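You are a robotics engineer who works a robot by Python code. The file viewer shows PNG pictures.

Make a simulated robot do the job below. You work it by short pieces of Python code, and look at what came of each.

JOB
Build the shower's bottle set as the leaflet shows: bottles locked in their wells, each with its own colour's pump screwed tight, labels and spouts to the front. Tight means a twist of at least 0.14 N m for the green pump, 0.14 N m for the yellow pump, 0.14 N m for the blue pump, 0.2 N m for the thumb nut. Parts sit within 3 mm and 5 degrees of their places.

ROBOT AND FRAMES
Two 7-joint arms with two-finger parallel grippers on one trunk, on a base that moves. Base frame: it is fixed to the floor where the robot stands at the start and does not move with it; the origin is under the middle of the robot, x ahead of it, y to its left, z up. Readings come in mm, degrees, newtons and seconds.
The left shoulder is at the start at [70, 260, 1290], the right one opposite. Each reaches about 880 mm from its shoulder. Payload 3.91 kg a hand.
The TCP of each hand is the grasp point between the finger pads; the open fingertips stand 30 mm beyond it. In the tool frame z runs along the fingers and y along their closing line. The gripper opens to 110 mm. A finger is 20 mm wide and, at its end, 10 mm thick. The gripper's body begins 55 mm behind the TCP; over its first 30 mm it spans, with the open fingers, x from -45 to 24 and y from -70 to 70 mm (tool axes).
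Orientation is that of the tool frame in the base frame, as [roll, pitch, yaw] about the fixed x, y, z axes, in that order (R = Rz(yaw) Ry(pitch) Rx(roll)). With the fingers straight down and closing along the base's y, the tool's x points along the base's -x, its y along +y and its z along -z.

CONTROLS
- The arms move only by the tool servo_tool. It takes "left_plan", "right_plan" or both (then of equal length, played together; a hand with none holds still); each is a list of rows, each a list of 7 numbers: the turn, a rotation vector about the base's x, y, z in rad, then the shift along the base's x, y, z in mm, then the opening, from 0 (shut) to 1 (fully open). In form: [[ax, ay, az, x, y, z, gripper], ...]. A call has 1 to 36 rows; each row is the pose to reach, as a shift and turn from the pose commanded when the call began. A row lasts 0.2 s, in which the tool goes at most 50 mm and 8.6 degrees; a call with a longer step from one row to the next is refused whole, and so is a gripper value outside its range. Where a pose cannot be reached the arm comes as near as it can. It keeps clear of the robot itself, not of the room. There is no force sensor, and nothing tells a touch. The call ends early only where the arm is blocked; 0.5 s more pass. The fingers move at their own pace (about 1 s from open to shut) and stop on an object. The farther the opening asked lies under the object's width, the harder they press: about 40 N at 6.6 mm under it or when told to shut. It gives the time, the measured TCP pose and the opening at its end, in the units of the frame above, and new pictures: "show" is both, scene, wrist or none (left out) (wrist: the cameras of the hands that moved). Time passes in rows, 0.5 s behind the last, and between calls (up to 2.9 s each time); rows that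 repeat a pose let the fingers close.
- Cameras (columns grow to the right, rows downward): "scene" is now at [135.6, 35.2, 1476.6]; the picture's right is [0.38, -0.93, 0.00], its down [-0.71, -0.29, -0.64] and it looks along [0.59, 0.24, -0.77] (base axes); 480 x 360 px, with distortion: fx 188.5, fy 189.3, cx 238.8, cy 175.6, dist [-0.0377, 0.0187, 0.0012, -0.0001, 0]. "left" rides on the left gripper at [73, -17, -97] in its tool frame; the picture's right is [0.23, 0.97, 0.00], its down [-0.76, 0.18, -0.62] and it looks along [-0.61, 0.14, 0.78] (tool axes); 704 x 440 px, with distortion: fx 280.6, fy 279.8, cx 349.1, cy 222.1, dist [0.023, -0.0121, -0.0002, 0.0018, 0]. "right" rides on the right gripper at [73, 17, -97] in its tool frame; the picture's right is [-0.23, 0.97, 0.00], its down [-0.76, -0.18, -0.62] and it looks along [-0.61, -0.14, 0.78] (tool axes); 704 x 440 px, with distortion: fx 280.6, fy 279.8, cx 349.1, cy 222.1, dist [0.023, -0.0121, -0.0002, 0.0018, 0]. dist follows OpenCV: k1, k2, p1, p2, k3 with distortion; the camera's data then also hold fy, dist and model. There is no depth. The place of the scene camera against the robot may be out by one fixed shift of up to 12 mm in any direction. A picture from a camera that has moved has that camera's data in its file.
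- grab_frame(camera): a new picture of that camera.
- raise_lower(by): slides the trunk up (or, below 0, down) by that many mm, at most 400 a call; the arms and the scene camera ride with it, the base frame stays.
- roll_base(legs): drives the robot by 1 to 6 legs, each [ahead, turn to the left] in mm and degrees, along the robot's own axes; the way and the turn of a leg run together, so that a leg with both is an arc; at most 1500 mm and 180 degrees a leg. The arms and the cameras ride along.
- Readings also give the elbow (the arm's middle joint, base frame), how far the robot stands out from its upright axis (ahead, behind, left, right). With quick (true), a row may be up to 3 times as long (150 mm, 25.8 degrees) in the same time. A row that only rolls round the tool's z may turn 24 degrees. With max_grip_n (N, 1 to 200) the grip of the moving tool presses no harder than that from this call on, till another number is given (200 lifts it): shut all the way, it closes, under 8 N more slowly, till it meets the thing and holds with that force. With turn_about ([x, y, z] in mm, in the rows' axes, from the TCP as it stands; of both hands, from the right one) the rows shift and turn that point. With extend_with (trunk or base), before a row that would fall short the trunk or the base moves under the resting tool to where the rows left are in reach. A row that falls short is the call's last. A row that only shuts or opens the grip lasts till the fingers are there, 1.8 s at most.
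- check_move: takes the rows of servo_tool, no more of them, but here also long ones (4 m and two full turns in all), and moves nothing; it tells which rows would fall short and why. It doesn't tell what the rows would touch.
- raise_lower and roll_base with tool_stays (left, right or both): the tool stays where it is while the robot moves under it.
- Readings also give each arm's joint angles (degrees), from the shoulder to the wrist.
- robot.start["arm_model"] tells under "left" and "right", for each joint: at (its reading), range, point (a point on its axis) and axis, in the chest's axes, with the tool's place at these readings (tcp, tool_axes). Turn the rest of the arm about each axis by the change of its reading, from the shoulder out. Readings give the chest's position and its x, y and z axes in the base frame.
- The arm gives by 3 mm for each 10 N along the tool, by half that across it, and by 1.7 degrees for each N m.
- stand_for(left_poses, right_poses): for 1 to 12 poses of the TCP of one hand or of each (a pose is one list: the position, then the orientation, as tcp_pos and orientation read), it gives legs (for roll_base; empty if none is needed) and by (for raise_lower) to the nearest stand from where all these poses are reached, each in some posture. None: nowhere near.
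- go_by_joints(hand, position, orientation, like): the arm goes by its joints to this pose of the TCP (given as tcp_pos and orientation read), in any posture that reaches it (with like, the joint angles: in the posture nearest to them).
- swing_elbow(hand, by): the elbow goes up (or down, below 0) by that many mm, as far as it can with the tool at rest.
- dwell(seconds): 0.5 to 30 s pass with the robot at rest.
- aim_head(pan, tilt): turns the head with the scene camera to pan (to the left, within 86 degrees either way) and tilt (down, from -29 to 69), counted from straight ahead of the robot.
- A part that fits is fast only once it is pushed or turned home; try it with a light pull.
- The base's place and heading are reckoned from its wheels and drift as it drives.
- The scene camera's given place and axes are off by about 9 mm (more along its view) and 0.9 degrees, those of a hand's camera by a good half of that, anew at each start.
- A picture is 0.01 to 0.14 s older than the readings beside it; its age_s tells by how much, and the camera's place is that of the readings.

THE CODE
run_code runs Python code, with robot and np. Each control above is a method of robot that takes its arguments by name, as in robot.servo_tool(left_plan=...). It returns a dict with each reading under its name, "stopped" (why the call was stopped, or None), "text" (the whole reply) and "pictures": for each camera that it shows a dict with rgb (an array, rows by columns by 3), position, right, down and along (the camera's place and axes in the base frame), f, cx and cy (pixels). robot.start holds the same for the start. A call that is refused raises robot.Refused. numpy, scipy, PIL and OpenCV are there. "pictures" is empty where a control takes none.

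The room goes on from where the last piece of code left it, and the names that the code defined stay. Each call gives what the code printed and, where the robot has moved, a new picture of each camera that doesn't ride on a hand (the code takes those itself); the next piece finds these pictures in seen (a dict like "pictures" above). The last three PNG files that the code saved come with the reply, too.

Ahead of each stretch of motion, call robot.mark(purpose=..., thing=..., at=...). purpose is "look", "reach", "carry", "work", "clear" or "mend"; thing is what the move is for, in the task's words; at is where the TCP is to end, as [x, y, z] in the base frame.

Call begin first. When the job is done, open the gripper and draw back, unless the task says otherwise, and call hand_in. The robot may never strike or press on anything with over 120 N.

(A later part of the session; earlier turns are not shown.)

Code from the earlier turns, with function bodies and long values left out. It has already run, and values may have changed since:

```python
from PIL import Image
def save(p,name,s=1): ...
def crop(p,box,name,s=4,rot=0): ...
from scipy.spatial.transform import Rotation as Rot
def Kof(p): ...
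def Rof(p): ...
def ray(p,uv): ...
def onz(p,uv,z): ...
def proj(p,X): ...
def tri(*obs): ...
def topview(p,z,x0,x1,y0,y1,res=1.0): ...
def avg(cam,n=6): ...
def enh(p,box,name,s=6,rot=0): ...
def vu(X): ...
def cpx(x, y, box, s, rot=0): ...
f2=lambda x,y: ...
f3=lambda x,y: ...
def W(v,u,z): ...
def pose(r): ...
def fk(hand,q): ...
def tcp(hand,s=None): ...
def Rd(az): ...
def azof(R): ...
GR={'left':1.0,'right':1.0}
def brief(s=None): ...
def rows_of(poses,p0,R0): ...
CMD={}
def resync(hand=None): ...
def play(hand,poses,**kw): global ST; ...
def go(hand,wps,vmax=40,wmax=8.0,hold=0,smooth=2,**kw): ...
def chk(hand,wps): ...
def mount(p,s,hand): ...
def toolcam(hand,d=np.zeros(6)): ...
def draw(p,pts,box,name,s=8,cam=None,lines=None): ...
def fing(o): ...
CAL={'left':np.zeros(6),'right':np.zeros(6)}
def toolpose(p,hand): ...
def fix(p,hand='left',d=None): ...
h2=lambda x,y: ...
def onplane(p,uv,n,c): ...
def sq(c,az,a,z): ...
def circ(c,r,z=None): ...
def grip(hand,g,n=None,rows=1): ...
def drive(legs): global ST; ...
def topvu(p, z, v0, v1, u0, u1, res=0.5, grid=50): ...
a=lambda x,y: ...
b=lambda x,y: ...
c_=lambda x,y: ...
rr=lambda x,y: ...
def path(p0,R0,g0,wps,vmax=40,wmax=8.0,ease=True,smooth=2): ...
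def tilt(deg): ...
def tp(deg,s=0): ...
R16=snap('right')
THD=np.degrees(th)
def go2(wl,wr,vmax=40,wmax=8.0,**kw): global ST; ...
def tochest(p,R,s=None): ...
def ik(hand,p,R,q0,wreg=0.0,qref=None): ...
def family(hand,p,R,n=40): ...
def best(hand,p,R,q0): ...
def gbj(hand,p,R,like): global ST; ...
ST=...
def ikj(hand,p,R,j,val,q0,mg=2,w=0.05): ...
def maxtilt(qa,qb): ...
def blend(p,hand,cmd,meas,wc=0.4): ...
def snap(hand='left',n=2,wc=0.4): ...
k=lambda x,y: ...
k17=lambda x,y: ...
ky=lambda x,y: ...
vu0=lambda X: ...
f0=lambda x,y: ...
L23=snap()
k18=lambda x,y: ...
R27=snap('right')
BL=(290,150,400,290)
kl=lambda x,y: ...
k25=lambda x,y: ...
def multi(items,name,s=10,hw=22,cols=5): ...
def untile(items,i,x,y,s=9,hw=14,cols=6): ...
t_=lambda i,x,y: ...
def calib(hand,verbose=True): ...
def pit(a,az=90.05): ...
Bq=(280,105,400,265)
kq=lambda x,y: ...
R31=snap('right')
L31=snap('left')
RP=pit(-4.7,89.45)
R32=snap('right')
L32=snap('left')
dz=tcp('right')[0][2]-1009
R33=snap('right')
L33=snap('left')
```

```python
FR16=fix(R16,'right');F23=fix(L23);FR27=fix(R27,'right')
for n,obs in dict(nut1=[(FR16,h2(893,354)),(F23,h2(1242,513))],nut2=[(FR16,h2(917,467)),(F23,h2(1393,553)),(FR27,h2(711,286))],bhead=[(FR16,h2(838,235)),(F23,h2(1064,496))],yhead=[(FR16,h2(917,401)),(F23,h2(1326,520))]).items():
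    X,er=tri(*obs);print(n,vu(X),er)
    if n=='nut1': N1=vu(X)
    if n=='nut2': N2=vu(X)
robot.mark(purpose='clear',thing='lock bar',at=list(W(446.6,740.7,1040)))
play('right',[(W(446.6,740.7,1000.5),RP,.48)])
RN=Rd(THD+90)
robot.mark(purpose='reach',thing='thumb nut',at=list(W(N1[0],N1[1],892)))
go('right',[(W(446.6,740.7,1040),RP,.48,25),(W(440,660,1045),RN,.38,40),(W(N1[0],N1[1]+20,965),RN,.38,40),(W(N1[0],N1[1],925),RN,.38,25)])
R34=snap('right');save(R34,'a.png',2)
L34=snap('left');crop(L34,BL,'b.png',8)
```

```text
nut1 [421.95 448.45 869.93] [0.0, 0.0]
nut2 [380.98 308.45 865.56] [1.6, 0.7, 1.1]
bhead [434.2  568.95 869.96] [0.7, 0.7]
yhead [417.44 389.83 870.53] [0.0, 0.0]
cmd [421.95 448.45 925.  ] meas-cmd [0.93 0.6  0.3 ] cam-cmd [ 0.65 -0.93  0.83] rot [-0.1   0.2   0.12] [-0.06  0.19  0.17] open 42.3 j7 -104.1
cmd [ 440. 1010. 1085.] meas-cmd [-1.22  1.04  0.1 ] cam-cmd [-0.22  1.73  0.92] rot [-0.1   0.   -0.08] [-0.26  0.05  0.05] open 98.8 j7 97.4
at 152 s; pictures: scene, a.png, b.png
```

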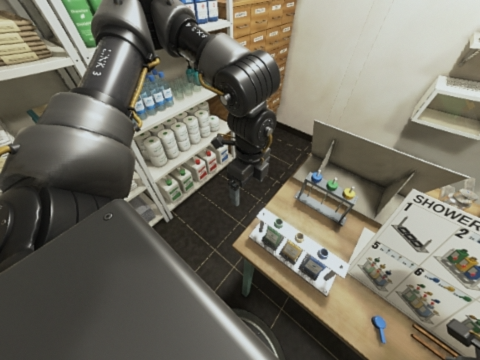

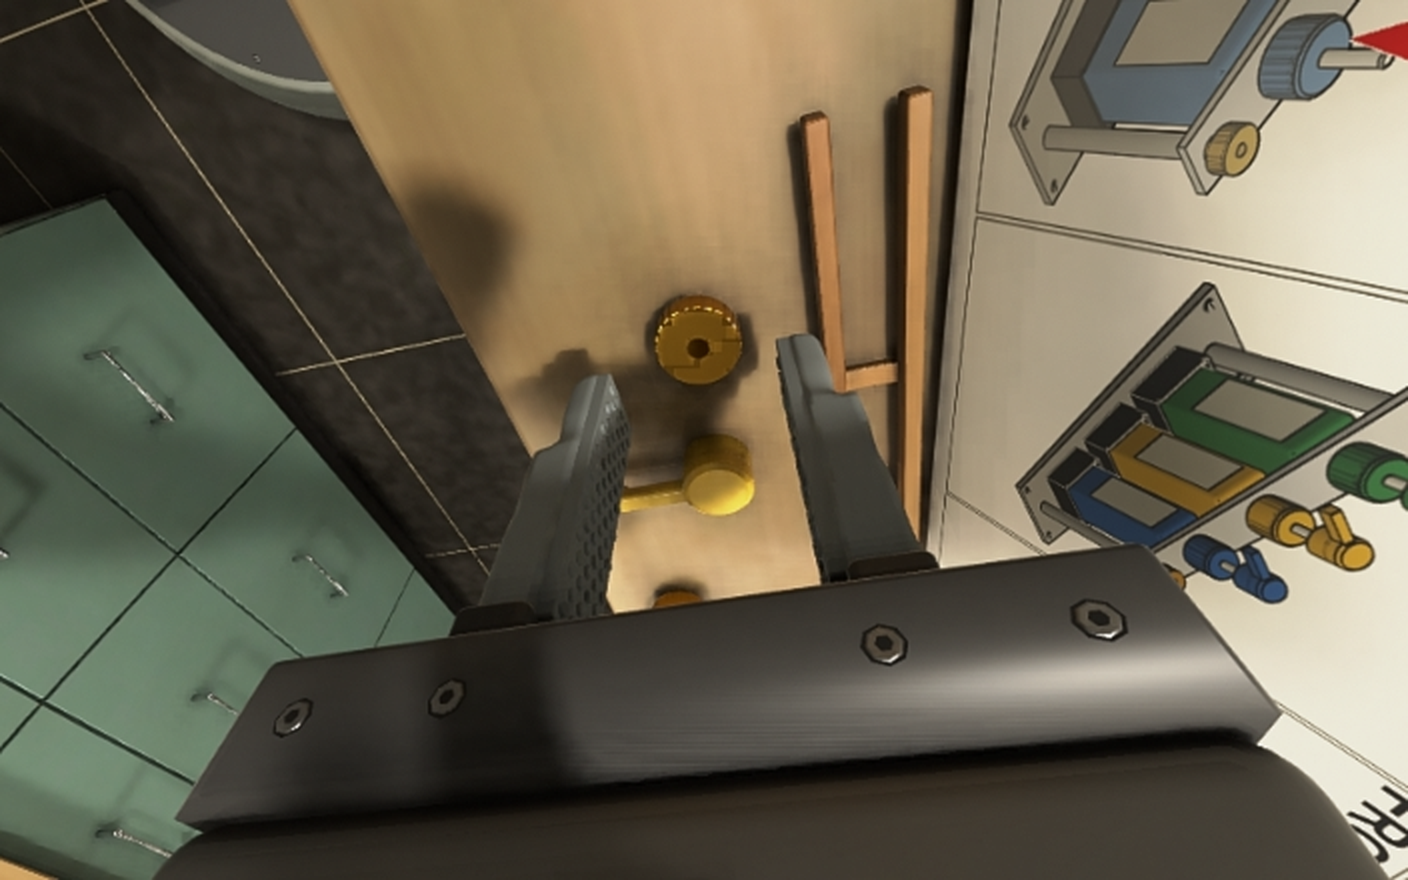

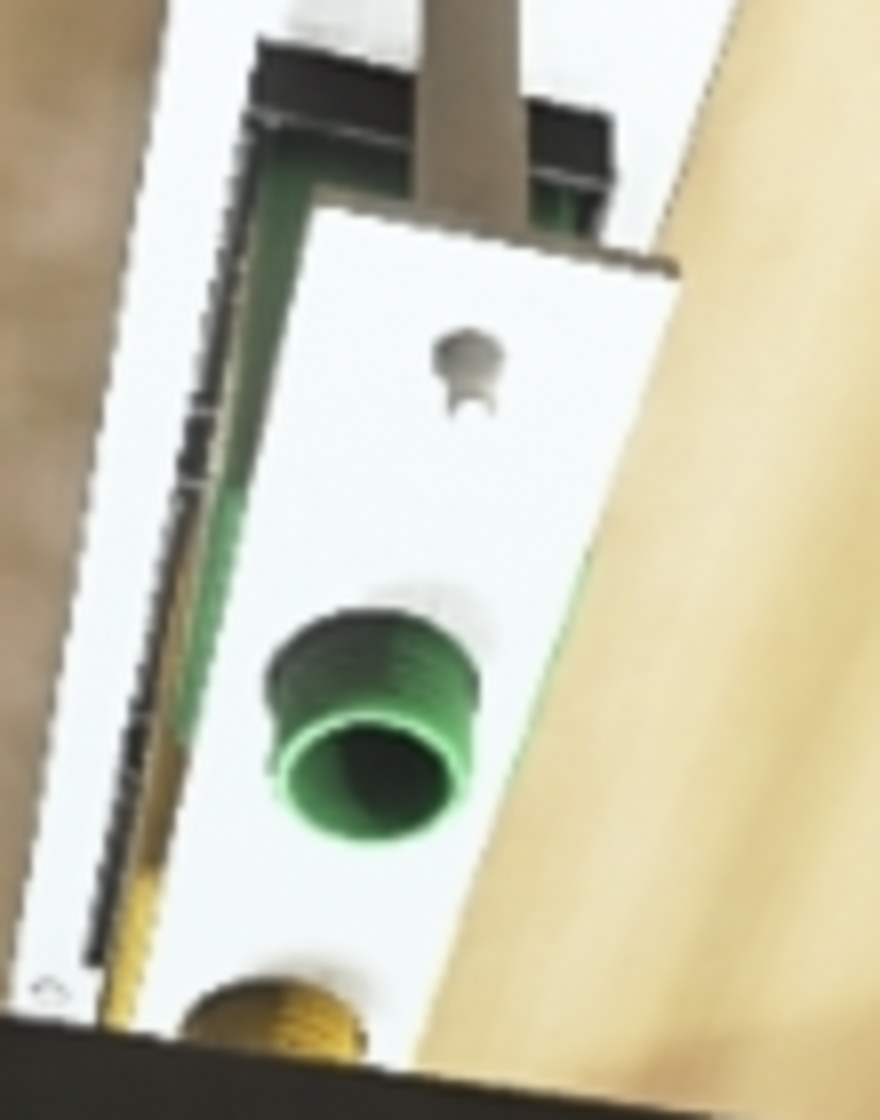

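```python
FR34=fix(R34,'right');Bn=(315,135,385,205)
X,er=tri((FR16,h2(893,354)),(F23,h2(1242,513)),(FR34,h2(698,348)));print(vu(X),er)
cn=onz(FR34,h2(698,348),871);print(vu(cn))
draw(R34,[cn],Bn,'a.png',14,FR34,[circ(cn,13.5),circ(cn,13.5,859.5)])
crop(R34,(300,200,400,270),'b.png',12)
```

```text
[421.59 447.22 869.29] [0.7, 0.5, 0.9]
[421.77 447.11 871.  ]
at 152 s; pictures: a.png, b.png
```

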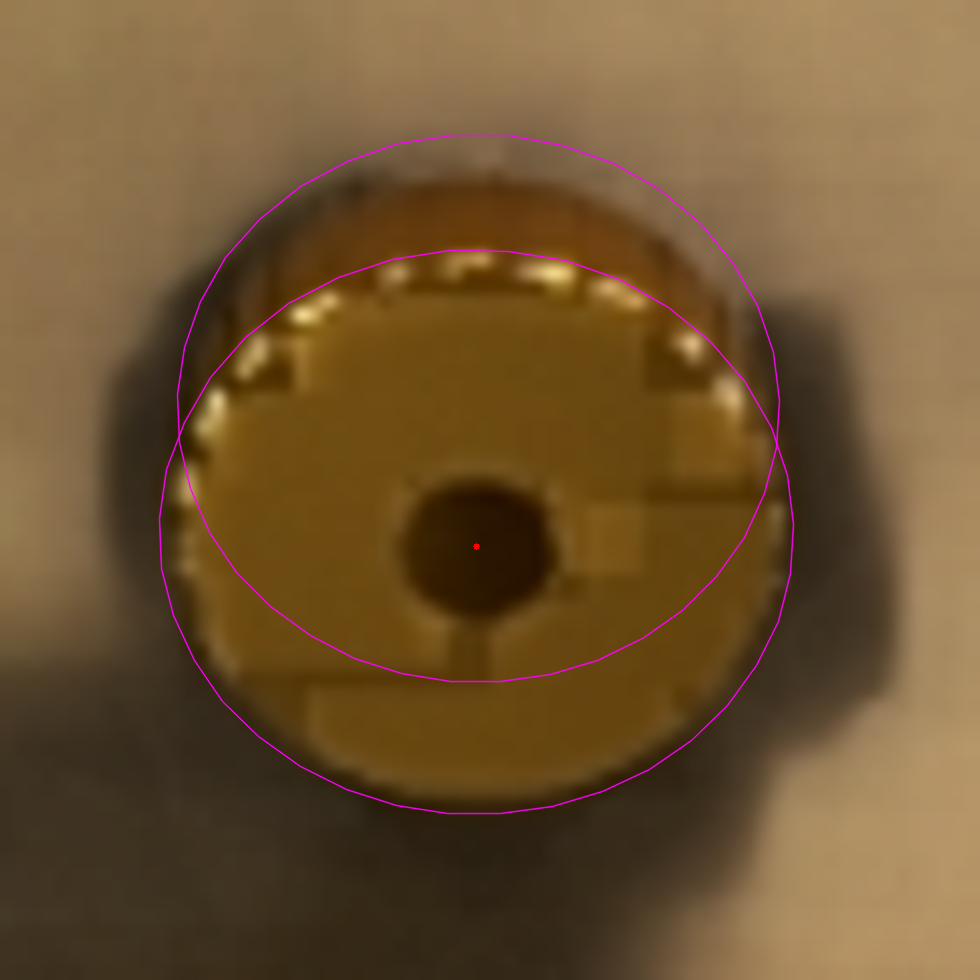

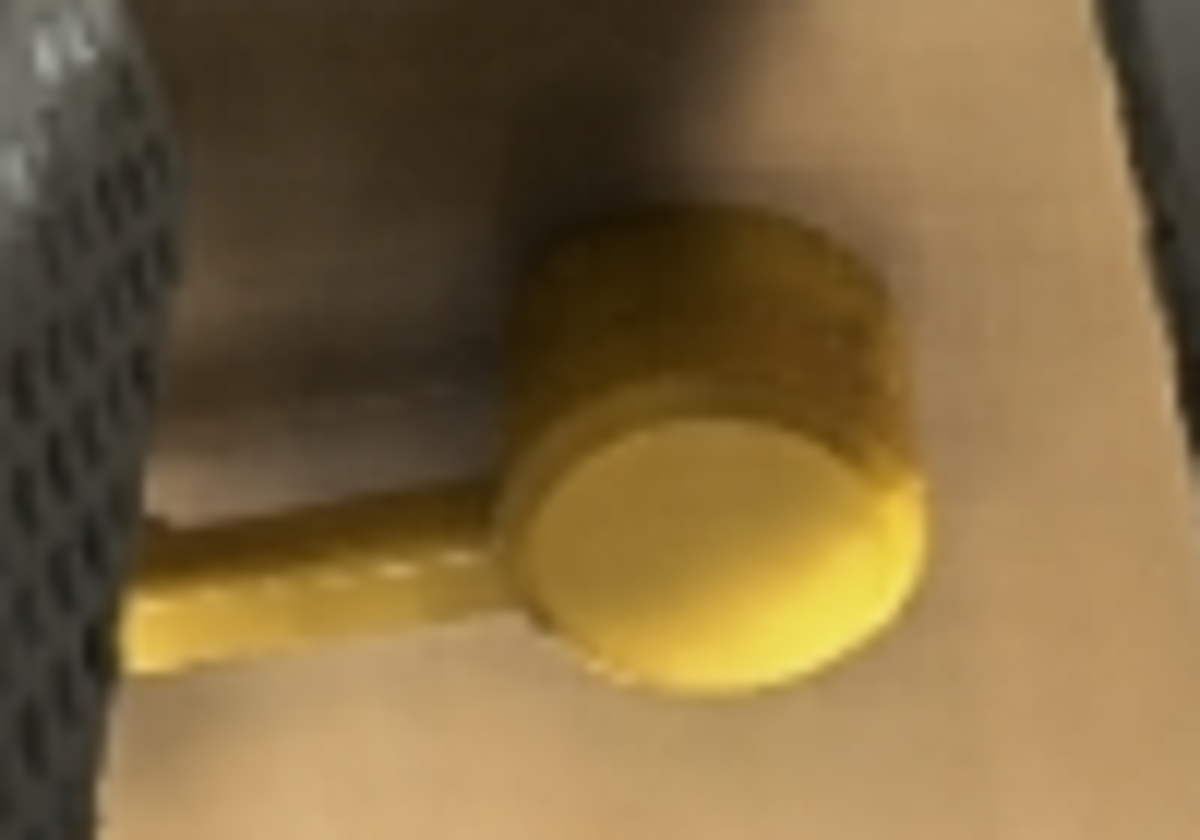

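```python
cn=vu(onz(FR34,h2(698,348),869.5))[:2]-[0.5,-0.1];print(cn)
go('right',[(W(*cn,900),RN,.38,12),(W(*cn,891.3),RN,.38,6)])
R35=snap('right',1)
grip('right',0,15);print(ST['right_opening'])
R36=snap('right');Bh=(300,160,400,250)
ct=toolcam('right',CAL['right'])
draw(R36,[[0,0,22]],Bh,'a.png',12,ct,[circ([0,0,22],13),circ([0,0,32],13)])
```

```text
[421.07 446.41]
cmd [421.07 446.41 891.3 ] meas-cmd [1.33 0.08 1.5 ] cam-cmd [ 1.51 -0.69  0.41] rot [-0.1   0.2   0.12] [-0.05  0.15  0.15] open 42.3 j7 -108.0
24.1
cmd [421.07 446.41 891.3 ] meas-cmd [ 1.2 -0.1  1.1] cam-cmd [ 0.83 -0.69  0.67] rot [-0.    0.1   0.12] [0.12 0.07 0.19] open 24.1 j7 -108.3
at 155 s; pictures: scene, a.png
```

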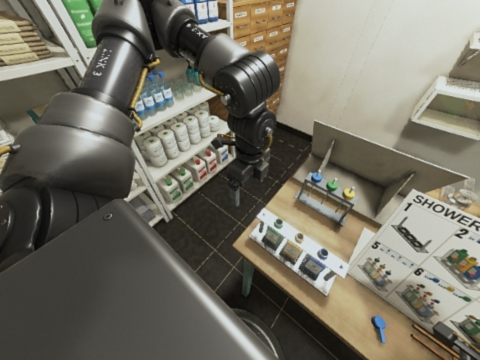

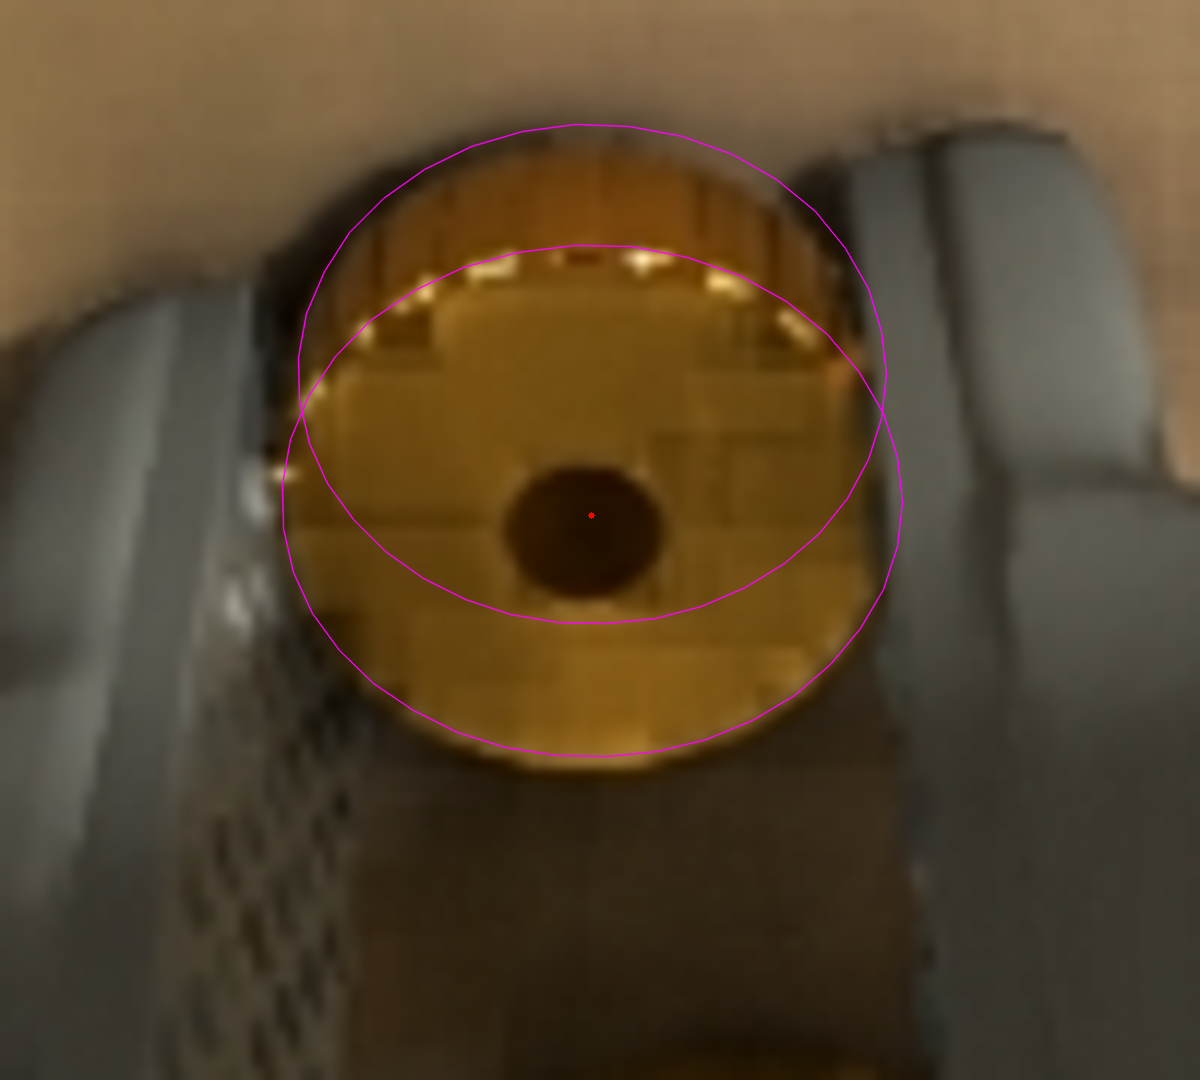

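```python
SR=np.array([447.2,716.0]);AZ0=186
wr=[(W(*cn,960),RN,0,30),(W(435,620,1045),Rd(THD+150),0,40),(W(*SR,1045),Rd(THD+AZ0),0,30),(W(*SR,1029),Rd(THD+AZ0),0,12)]
c=chk('right',wr)
if 'every row' in c['text']:
    robot.mark(purpose='carry',thing='thumb nut',at=list(W(*SR,1018)))
    go('right',wr);R37=snap('right');print(ST['right_joint angles'])
    draw(R37,[W(*SR,987),W(*SR,974)],(290,110,410,250),'a.png',9,fix(R37,'right'))
    L37=snap('left');save(L37,'b.png',1.5)
```

```text
every row is in reach
cmd [ 447.2  716.  1029. ] meas-cmd [ 0.66  0.67 -0.2 ] cam-cmd [0.24 0.93 0.39] rot [0.4  0.04 0.02] [ 0.29  0.13 -0.02] open 24.1 j7 -164.0
[105.3, 6.0, -107.2, 119.7, -68.9, 5.6, -164.0]
cmd [ 440. 1010. 1085.] meas-cmd [-1.08  1.32 -0.1 ] cam-cmd [0.01 2.07 0.73] rot [-0.1   0.   -0.08] [-0.27  0.06  0.04] open 98.8 j7 97.4
at 159 s; pictures: scene, a.png, b.png
```

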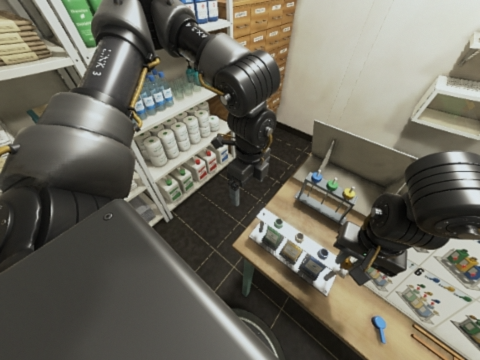

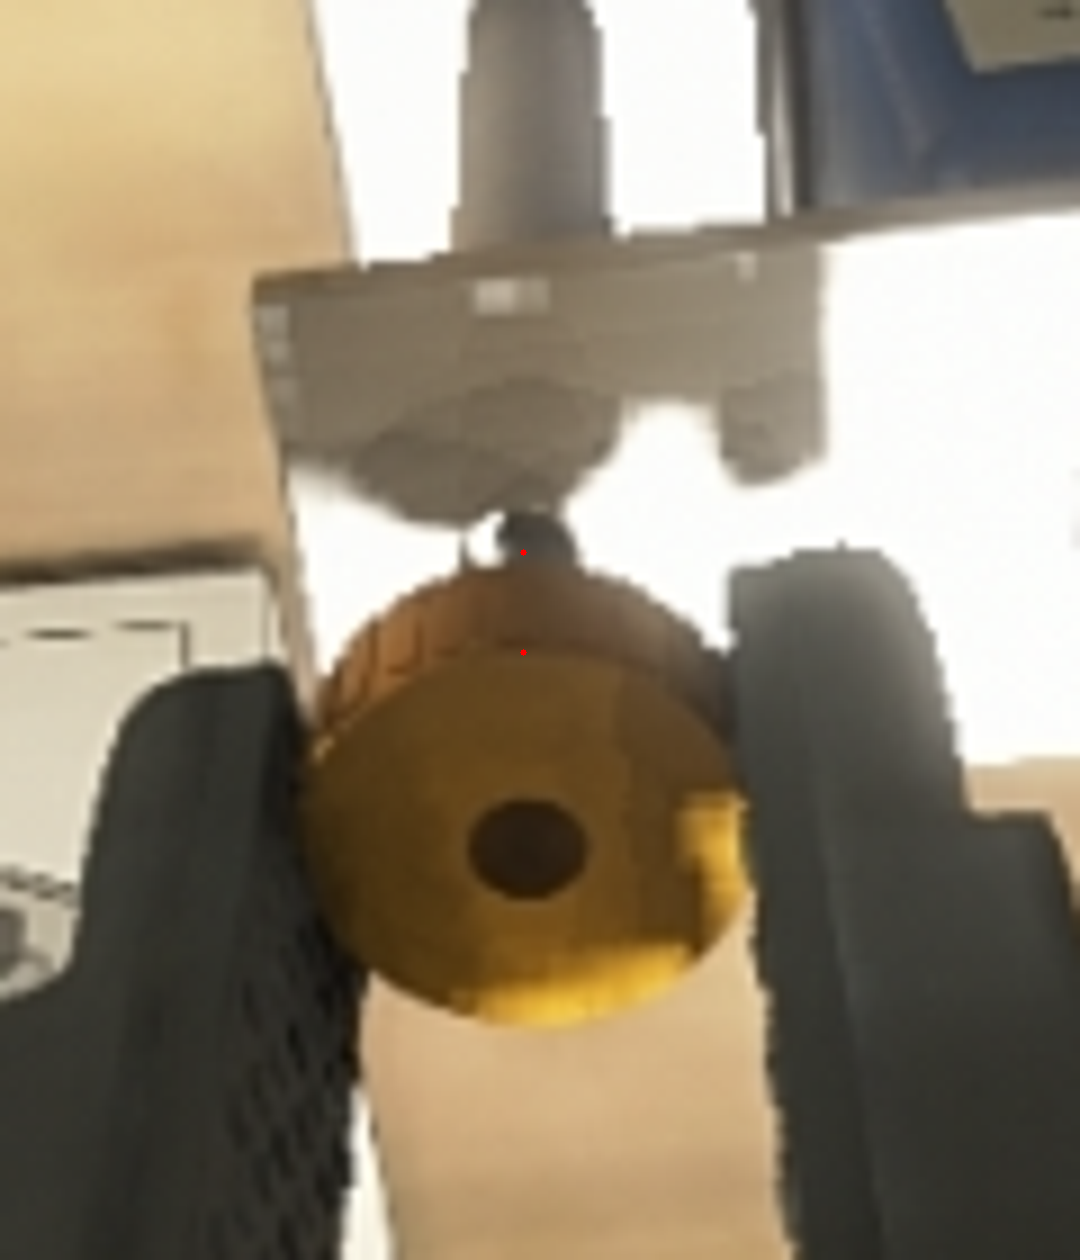

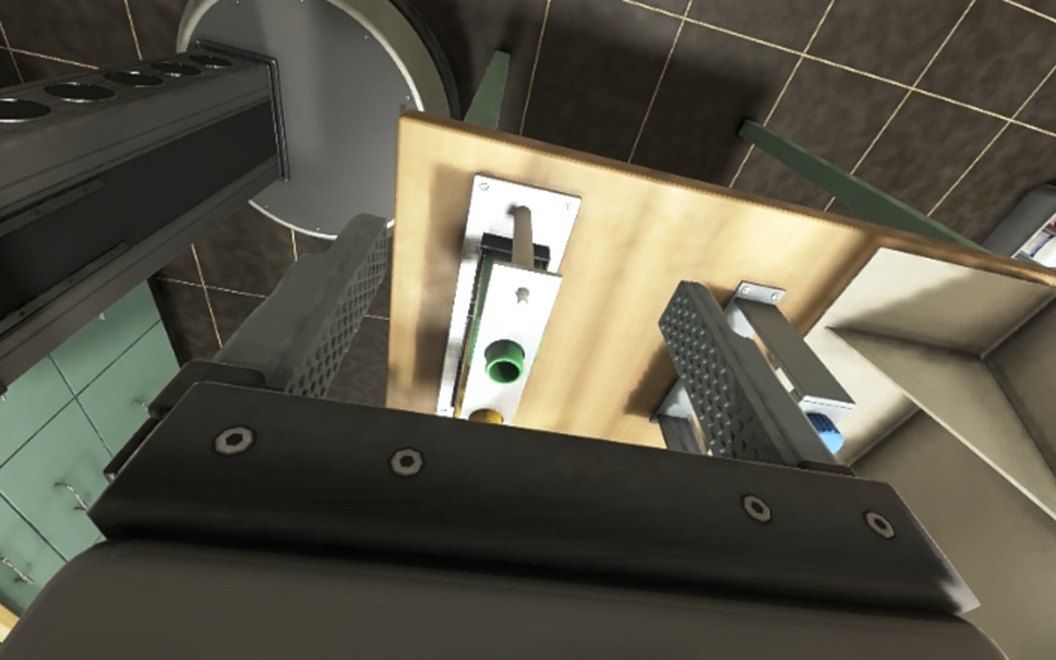

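```python
FR37=fix(R37,'right');kk=lambda x,y:cpx(x,y,(290,110,410,250),9)
print('front edge',[vu(onz(FR37,kk(*q),974.5))[:2] for q in [(253,298),(700,252)]],'back edge',[vu(onz(FR37,kk(*q),974.5))[:2] for q in [(1000,762)]],'end',vu(onz(FR37,kk(295,520),974.5))[:2])
print('stud base',[vu(onz(FR37,kk(*q),974.5))[:2] for q in [(462,555),(580,555),(530,508),(495,545)]])
print('post',[vu(onplane(FR37,kk(*q),W(1,0,0),447.8)) for q in [(461,150),(607,150),(452,228),(610,220)]])
t,R=toolpose(R37,'right');nh=onplane(ct,kk(527,850),[0,0,1],22);print('nut',nh,vu(t+R@(nh+[0,0,10])))
```

```text
front edge [array([427.57, 701.69]), array([428.07, 729.23])] back edge [array([467.35, 747.05])] end [442.77 701.52]
stud base [array([446.64, 711.99]), array([447.61, 719.71]), array([443.81, 716.86]), array([446.19, 714.25])]
post [array([447.8 , 710.08, 894.98]), array([447.8 , 723.29, 899.61]), array([447.8 , 709.7 , 913.61]), array([447.8 , 723.15, 916.16])]
nut [-0.82 -0.55 22.  ] [448.31 716.16 997.05]
at 159 s; pictures: none, as the robot has not moved
```

```python
SR=np.array([446.3,716.4]);R0=Rd(THD+AZ0)
play('right',[(W(*SR,z),R0,0) for z in (1026,1023,1020.5,1018.5,1016.5,1014.5)])
R38=snap('right');Bk=(300,140,400,250);crop(R38,Bk,'a.png',10)
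```

```text
cmd [ 446.3  716.4 1014.5] meas-cmd [-0.04  1.11  3.4 ] cam-cmd [ 0.2  -0.51  3.75] rot [ 0.3   0.03 -0.08] [ 0.21  0.01 -0.06] open 24.4 j7 -164.0
at 161 s; pictures: scene, a.png
```

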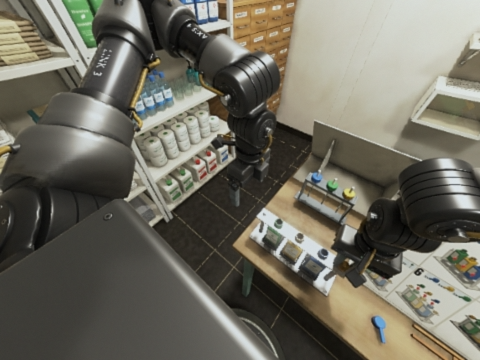

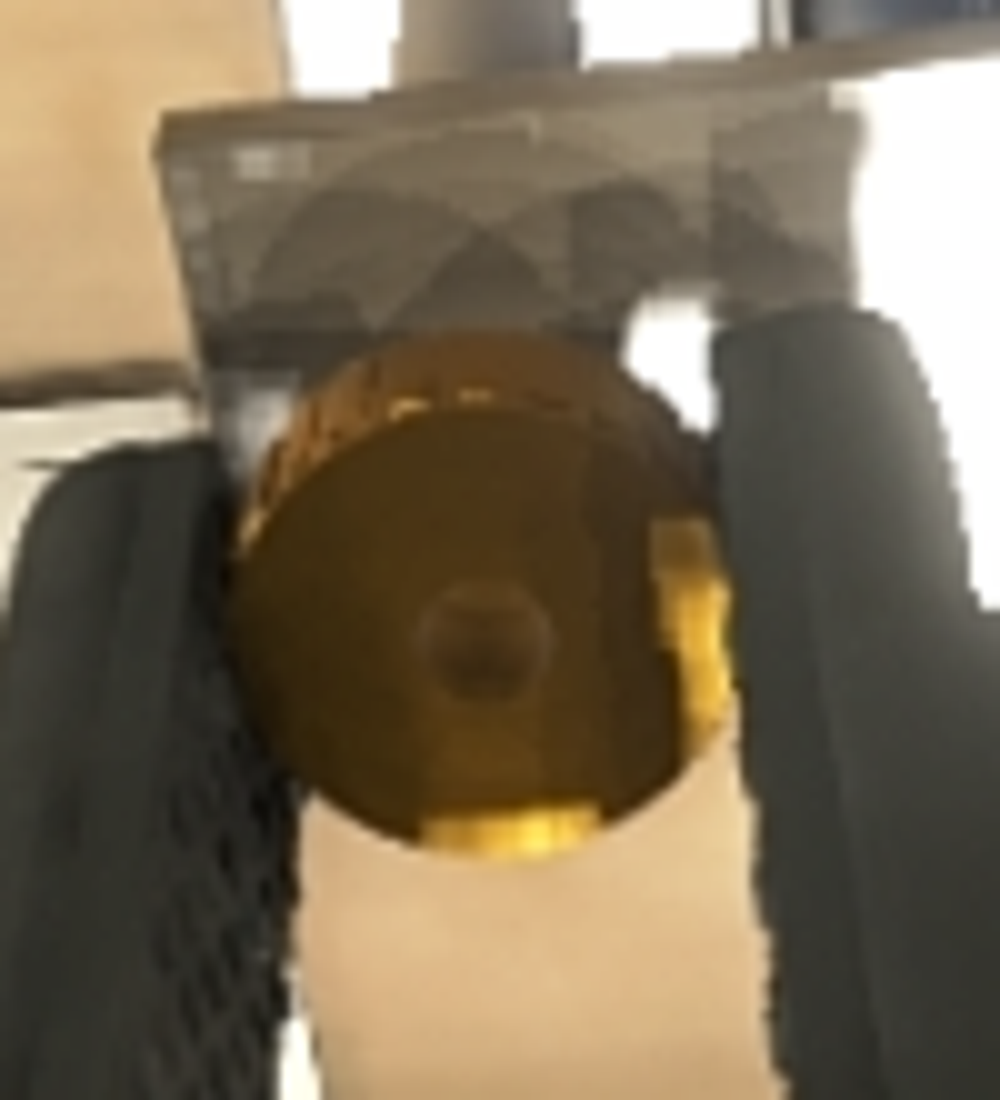

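```python
def turnposes(c,az0,az1,z0,z1,g,off=(0,0),step=22):
    n=int(np.ceil(abs(az1-az0)/step));out=[]
    for i in range(1,n+1):
        az=az0+(az1-az0)*i/n;R=Rd(THD+az)
        out.append((W(*c,z0+(z1-z0)*i/n)-R@[off[0],off[1],0],R,g))
    return out
def playroll(hand,poses,**kw):
    # rows as rotation vectors that may exceed half a turn
    global ST
    p0,R0=CMD[hand];rows=[];prev=R0;ang=0
    for p,R,g in poses:
        ang+=Rot.from_matrix(R@prev.T).as_rotvec()[2];prev=R
        rows.append([0.,0.,float(ang),*[float(x) for x in p-p0],float(g)])
    ST=robot.servo_tool(**{hand+'_plan':rows},**kw)
    CMD[hand]=poses[-1][:2];GR[hand]=poses[-1][2]
    if ST['stopped'] or 'short' in ST['text']: print('!!',ST['text'])
def status(hand):
    m,Rm=tcp(hand);c=CMD[hand]
    print('z',round(m[2],1),'meas-cmd',vu(m-c[0]),'twist',round(np.degrees(Rot.from_matrix(Rm@c[1].T).as_rotvec()[2]),2),'open',ST[hand+'_opening'],'j7',ST[hand+'_joint angles'][6],'t',ST['time_s'])
OFF=(-0.7,0);CN=vu(W(*SR,0)+R0@[OFF[0],0,0])[:2];print(CN)
robot.mark(purpose='work',thing='thumb nut',at=list(W(*CN,1016)))
playroll('right',turnposes(CN,AZ0,AZ0-325,1014.5,1014,0,OFF));status('right')
R39=snap('right');crop(R39,Bk,'a.png',10)
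```

```text
[447.   716.47]
z 1015.5 meas-cmd [1.35 1.06 1.5 ] twist 0.12 open 24.4 j7 160.2 t 164.1
cmd [ 446.47  716.01 1014.  ] meas-cmd [1.35 1.06 1.5 ] cam-cmd [0.71 0.82 0.08] rot [0.   0.   0.12] [-0.14  0.03  0.16] open 24.4 j7 160.2
at 164 s; pictures: scene, a.png
```

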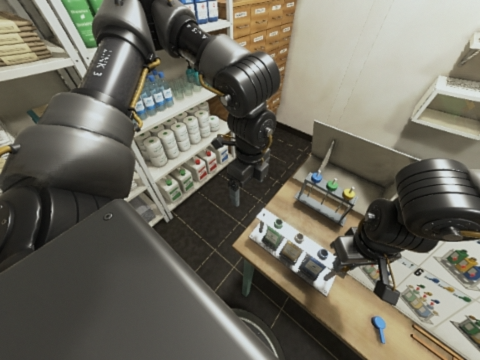

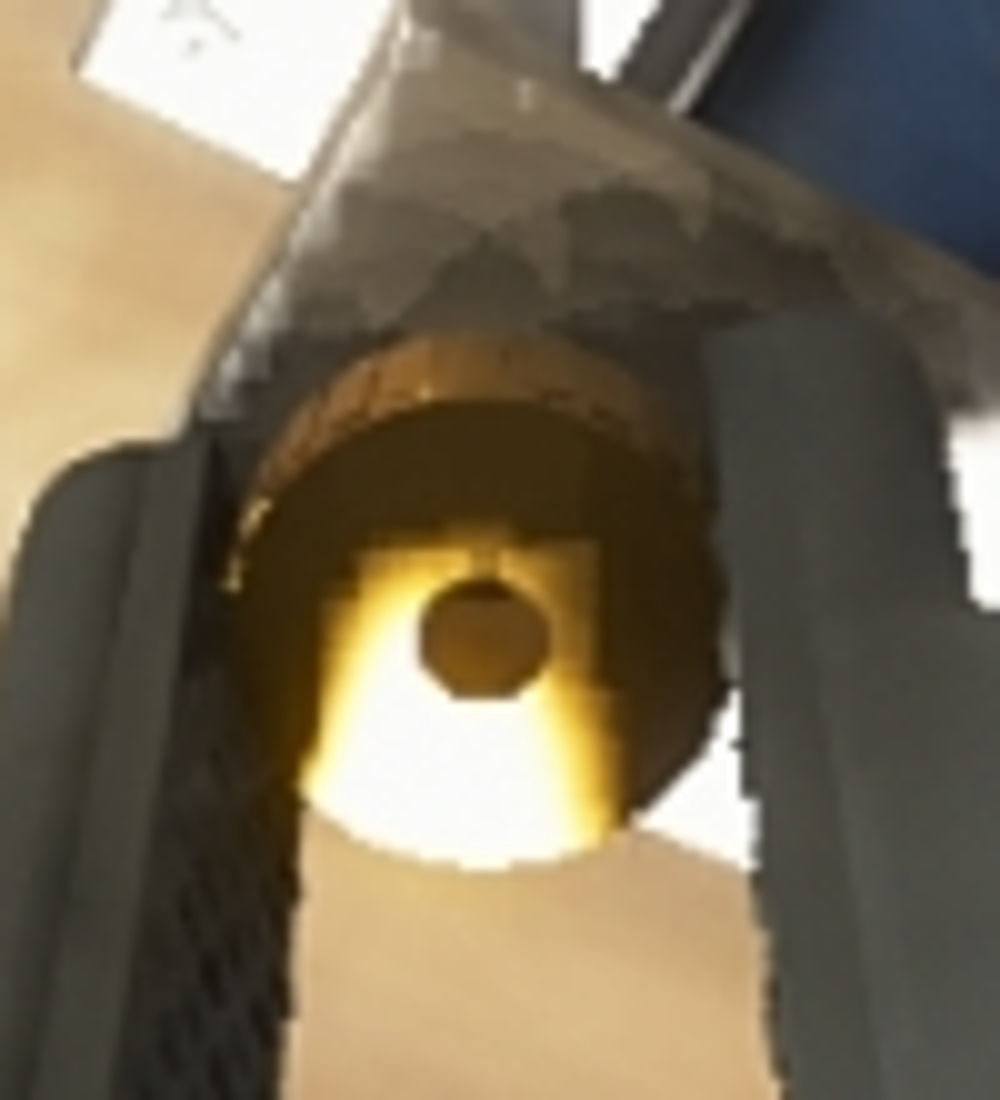

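```python
def stroke(hand,c,azA,azB,z0,z1,force,gopen,regrip=True,azfrom=None):
    if regrip:
        p,R=CMD[hand];az=azfrom
        playroll(hand,[(p,R,gopen)]+turnposes(c,az,azA,z0,z0,gopen,step=23))
        playroll(hand,[(CMD[hand][0],CMD[hand][1],0)],max_grip_n=force)
        o=ST[hand+'_opening']
    playroll(hand,turnposes(c,azA,azB,z0,z1,0));status(hand)
CN=np.array([447.3,716.8])
stroke('right',CN,AZ0,AZ0-325,1014.3,1010.5,15,.33,azfrom=AZ0-325)
R40=snap('right');crop(R40,Bk,'a.png',10)
```

```text
z 1013.8 meas-cmd [ 1.36 -1.56  3.3 ] twist -0.28 open 23.6 j7 160.3 t 173.3
cmd [ 447.3  716.8 1010.5] meas-cmd [ 1.36 -1.56  3.3 ] cam-cmd [ 1.91 -1.54  3.41] rot [-0.35  0.1  -0.28] [-0.2   0.23 -0.32] open 23.6 j7 160.3
at 173 s; pictures: scene, a.png
```

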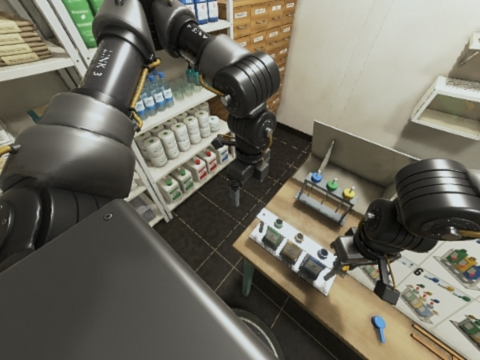

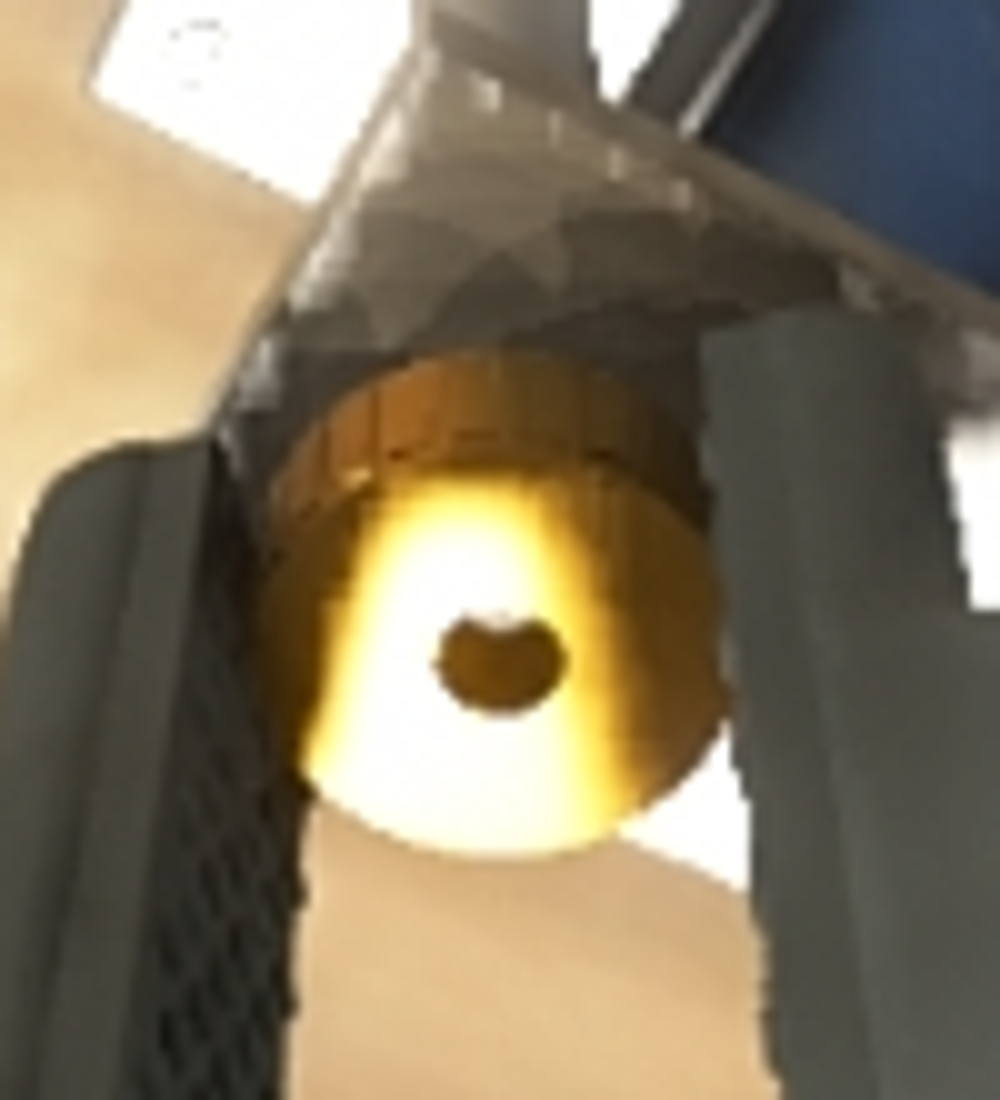

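```python
AZ0=192;AZ1=AZ0-336
p,R=CMD['right']
playroll('right',[(W(*CN,1013),R,.33)]*2+turnposes(CN,186-325,AZ0,1013,1013,.33,step=23.8));status('right')
R41=snap('right');F=fix(R41,'right')
draw(R41,[W(447.7,716.6,993.3)],Bk,'a.png',10,F,[circ(W(447.7,716.6,993.3),13),circ(W(447.7,716.6,983.3),13)])
```

```text
z 1013.6 meas-cmd [1.19 0.69 0.6 ] twist 0.02 open 36.0 j7 -167.9 t 177.1
cmd [ 447.3  716.8 1013. ] meas-cmd [1.19 0.69 0.6 ] cam-cmd [ 0.5  -0.72  1.28] rot [ 0.12 -0.08  0.02] [ 0.05  0.01 -0.05] open 36.0 j7 -167.9
at 177 s; pictures: scene, a.png
```

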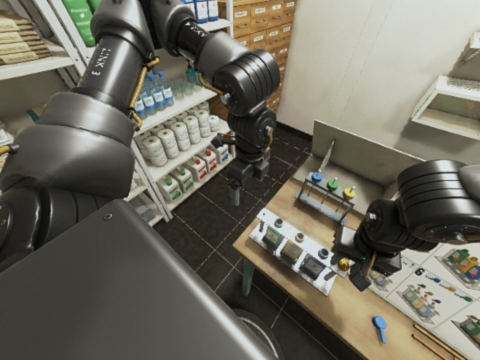

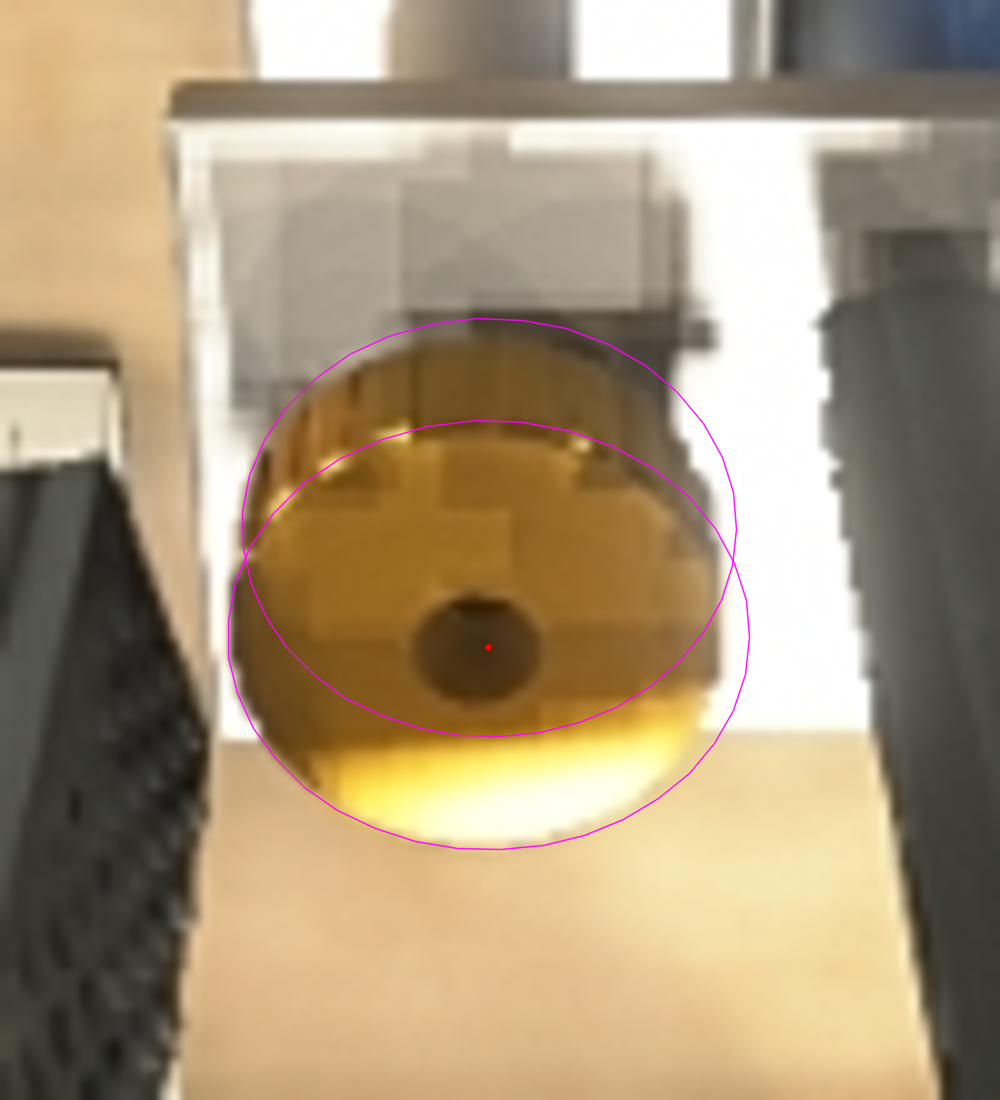

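```python
CN=np.array([447.3,716.5]);zc=1013.6
def cycle(hand,c,azA,azB,z0,z1,force,gopen,back=True,zback=None):
    # shut, turn clockwise; then open and wind back
    p,R=CMD[hand]
    playroll(hand,[(p,R,0)]+turnposes(c,azA,azB,z0,z1,0,step=23.8),max_grip_n=force);status(hand)
    tw=np.degrees(Rot.from_matrix(tcp(hand)[1]@CMD[hand][1].T).as_rotvec()[2])
    pic=robot.grab_frame(camera=hand)['pictures'][hand]
    tw2=np.degrees(Rot.from_matrix(toolpose(pic,hand)[1]@CMD[hand][1].T).as_rotvec()[2]);print('   cam twist',round(tw2,2),'cam z',round(toolpose(pic,hand)[0][2],1))
    if back: windback(hand,c,azB,azA,z1 if zback is None else zback,gopen)
    return pic,(tw+tw2)/2
def windback(hand,c,azB,azA,z,gopen):
    p,R=CMD[hand];playroll(hand,[(p,R,gopen)]+turnposes(c,azB,azA,z,z,gopen,step=23.8))
def montage(ps,box,name,s=5,cols=4):
    T=[np.array(Image.fromarray(p['rgb']).crop(box).resize(((box[2]-box[0])*s,(box[3]-box[1])*s),Image.BICUBIC)) for p in ps]
    while len(T)%cols: T.append(T[0]*0)
    Image.fromarray(np.vstack([np.hstack(T[i:i+cols]) for i in range(0,len(T),cols)])).save(name)
pics=[]
for i in range(5):
    pic,tw=cycle('right',CN,AZ0,AZ1,1013 if i==0 else zc,zc-1.0,15,.33);zc-=0.93;pics.append(pic)
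    if tw>0.5: break
R42=snap('right');F=fix(R42,'right')
montage(pics+[R42],(310,145,390,235),'a.png',6,3)
zt=993.3-0.93*len(pics)
draw(R42,[W(447.7,716.2,zt)],Bk,'b.png',10,F,[circ(W(447.7,716.2,zt),13),circ(W(447.7,716.2,zt-10),13)]);print(zt,zc)
```

```text
z 1013.6 meas-cmd [1.62 0.52 1.  ] twist -0.08 open 23.8 j7 165.1 t 182.4
   cam twist 0.04 cam z 1012.4
z 1013.8 meas-cmd [1.96 0.77 2.13] twist 0.02 open 23.9 j7 164.9 t 190.8
   cam twist 0.04 cam z 1012.5
z 1011.4 meas-cmd [1.65 0.01 0.66] twist 0.02 open 24.3 j7 164.7 t 199.9
   cam twist 0.09 cam z 1011.3
z 1011.7 meas-cmd [3.01 1.02 1.89] twist 0.32 open 23.9 j7 164.9 t 208.7
   cam twist 0.43 cam z 1011.4
z 1010.3 meas-cmd [1.17 0.18 1.42] twist -0.08 open 24.1 j7 165.0 t 217.3
   cam twist -0.07 cam z 1009.3
cmd [ 447.3   716.5  1008.88] meas-cmd [0.77 0.24 0.72] cam-cmd [0.57 0.39 0.82] rot [-0.02  0.1   0.22] [-0.01  0.08  0.29] open 35.9 j7 -168.4
988.65 1008.9500000000003
at 221 s; pictures: scene, a.png, b.png
```

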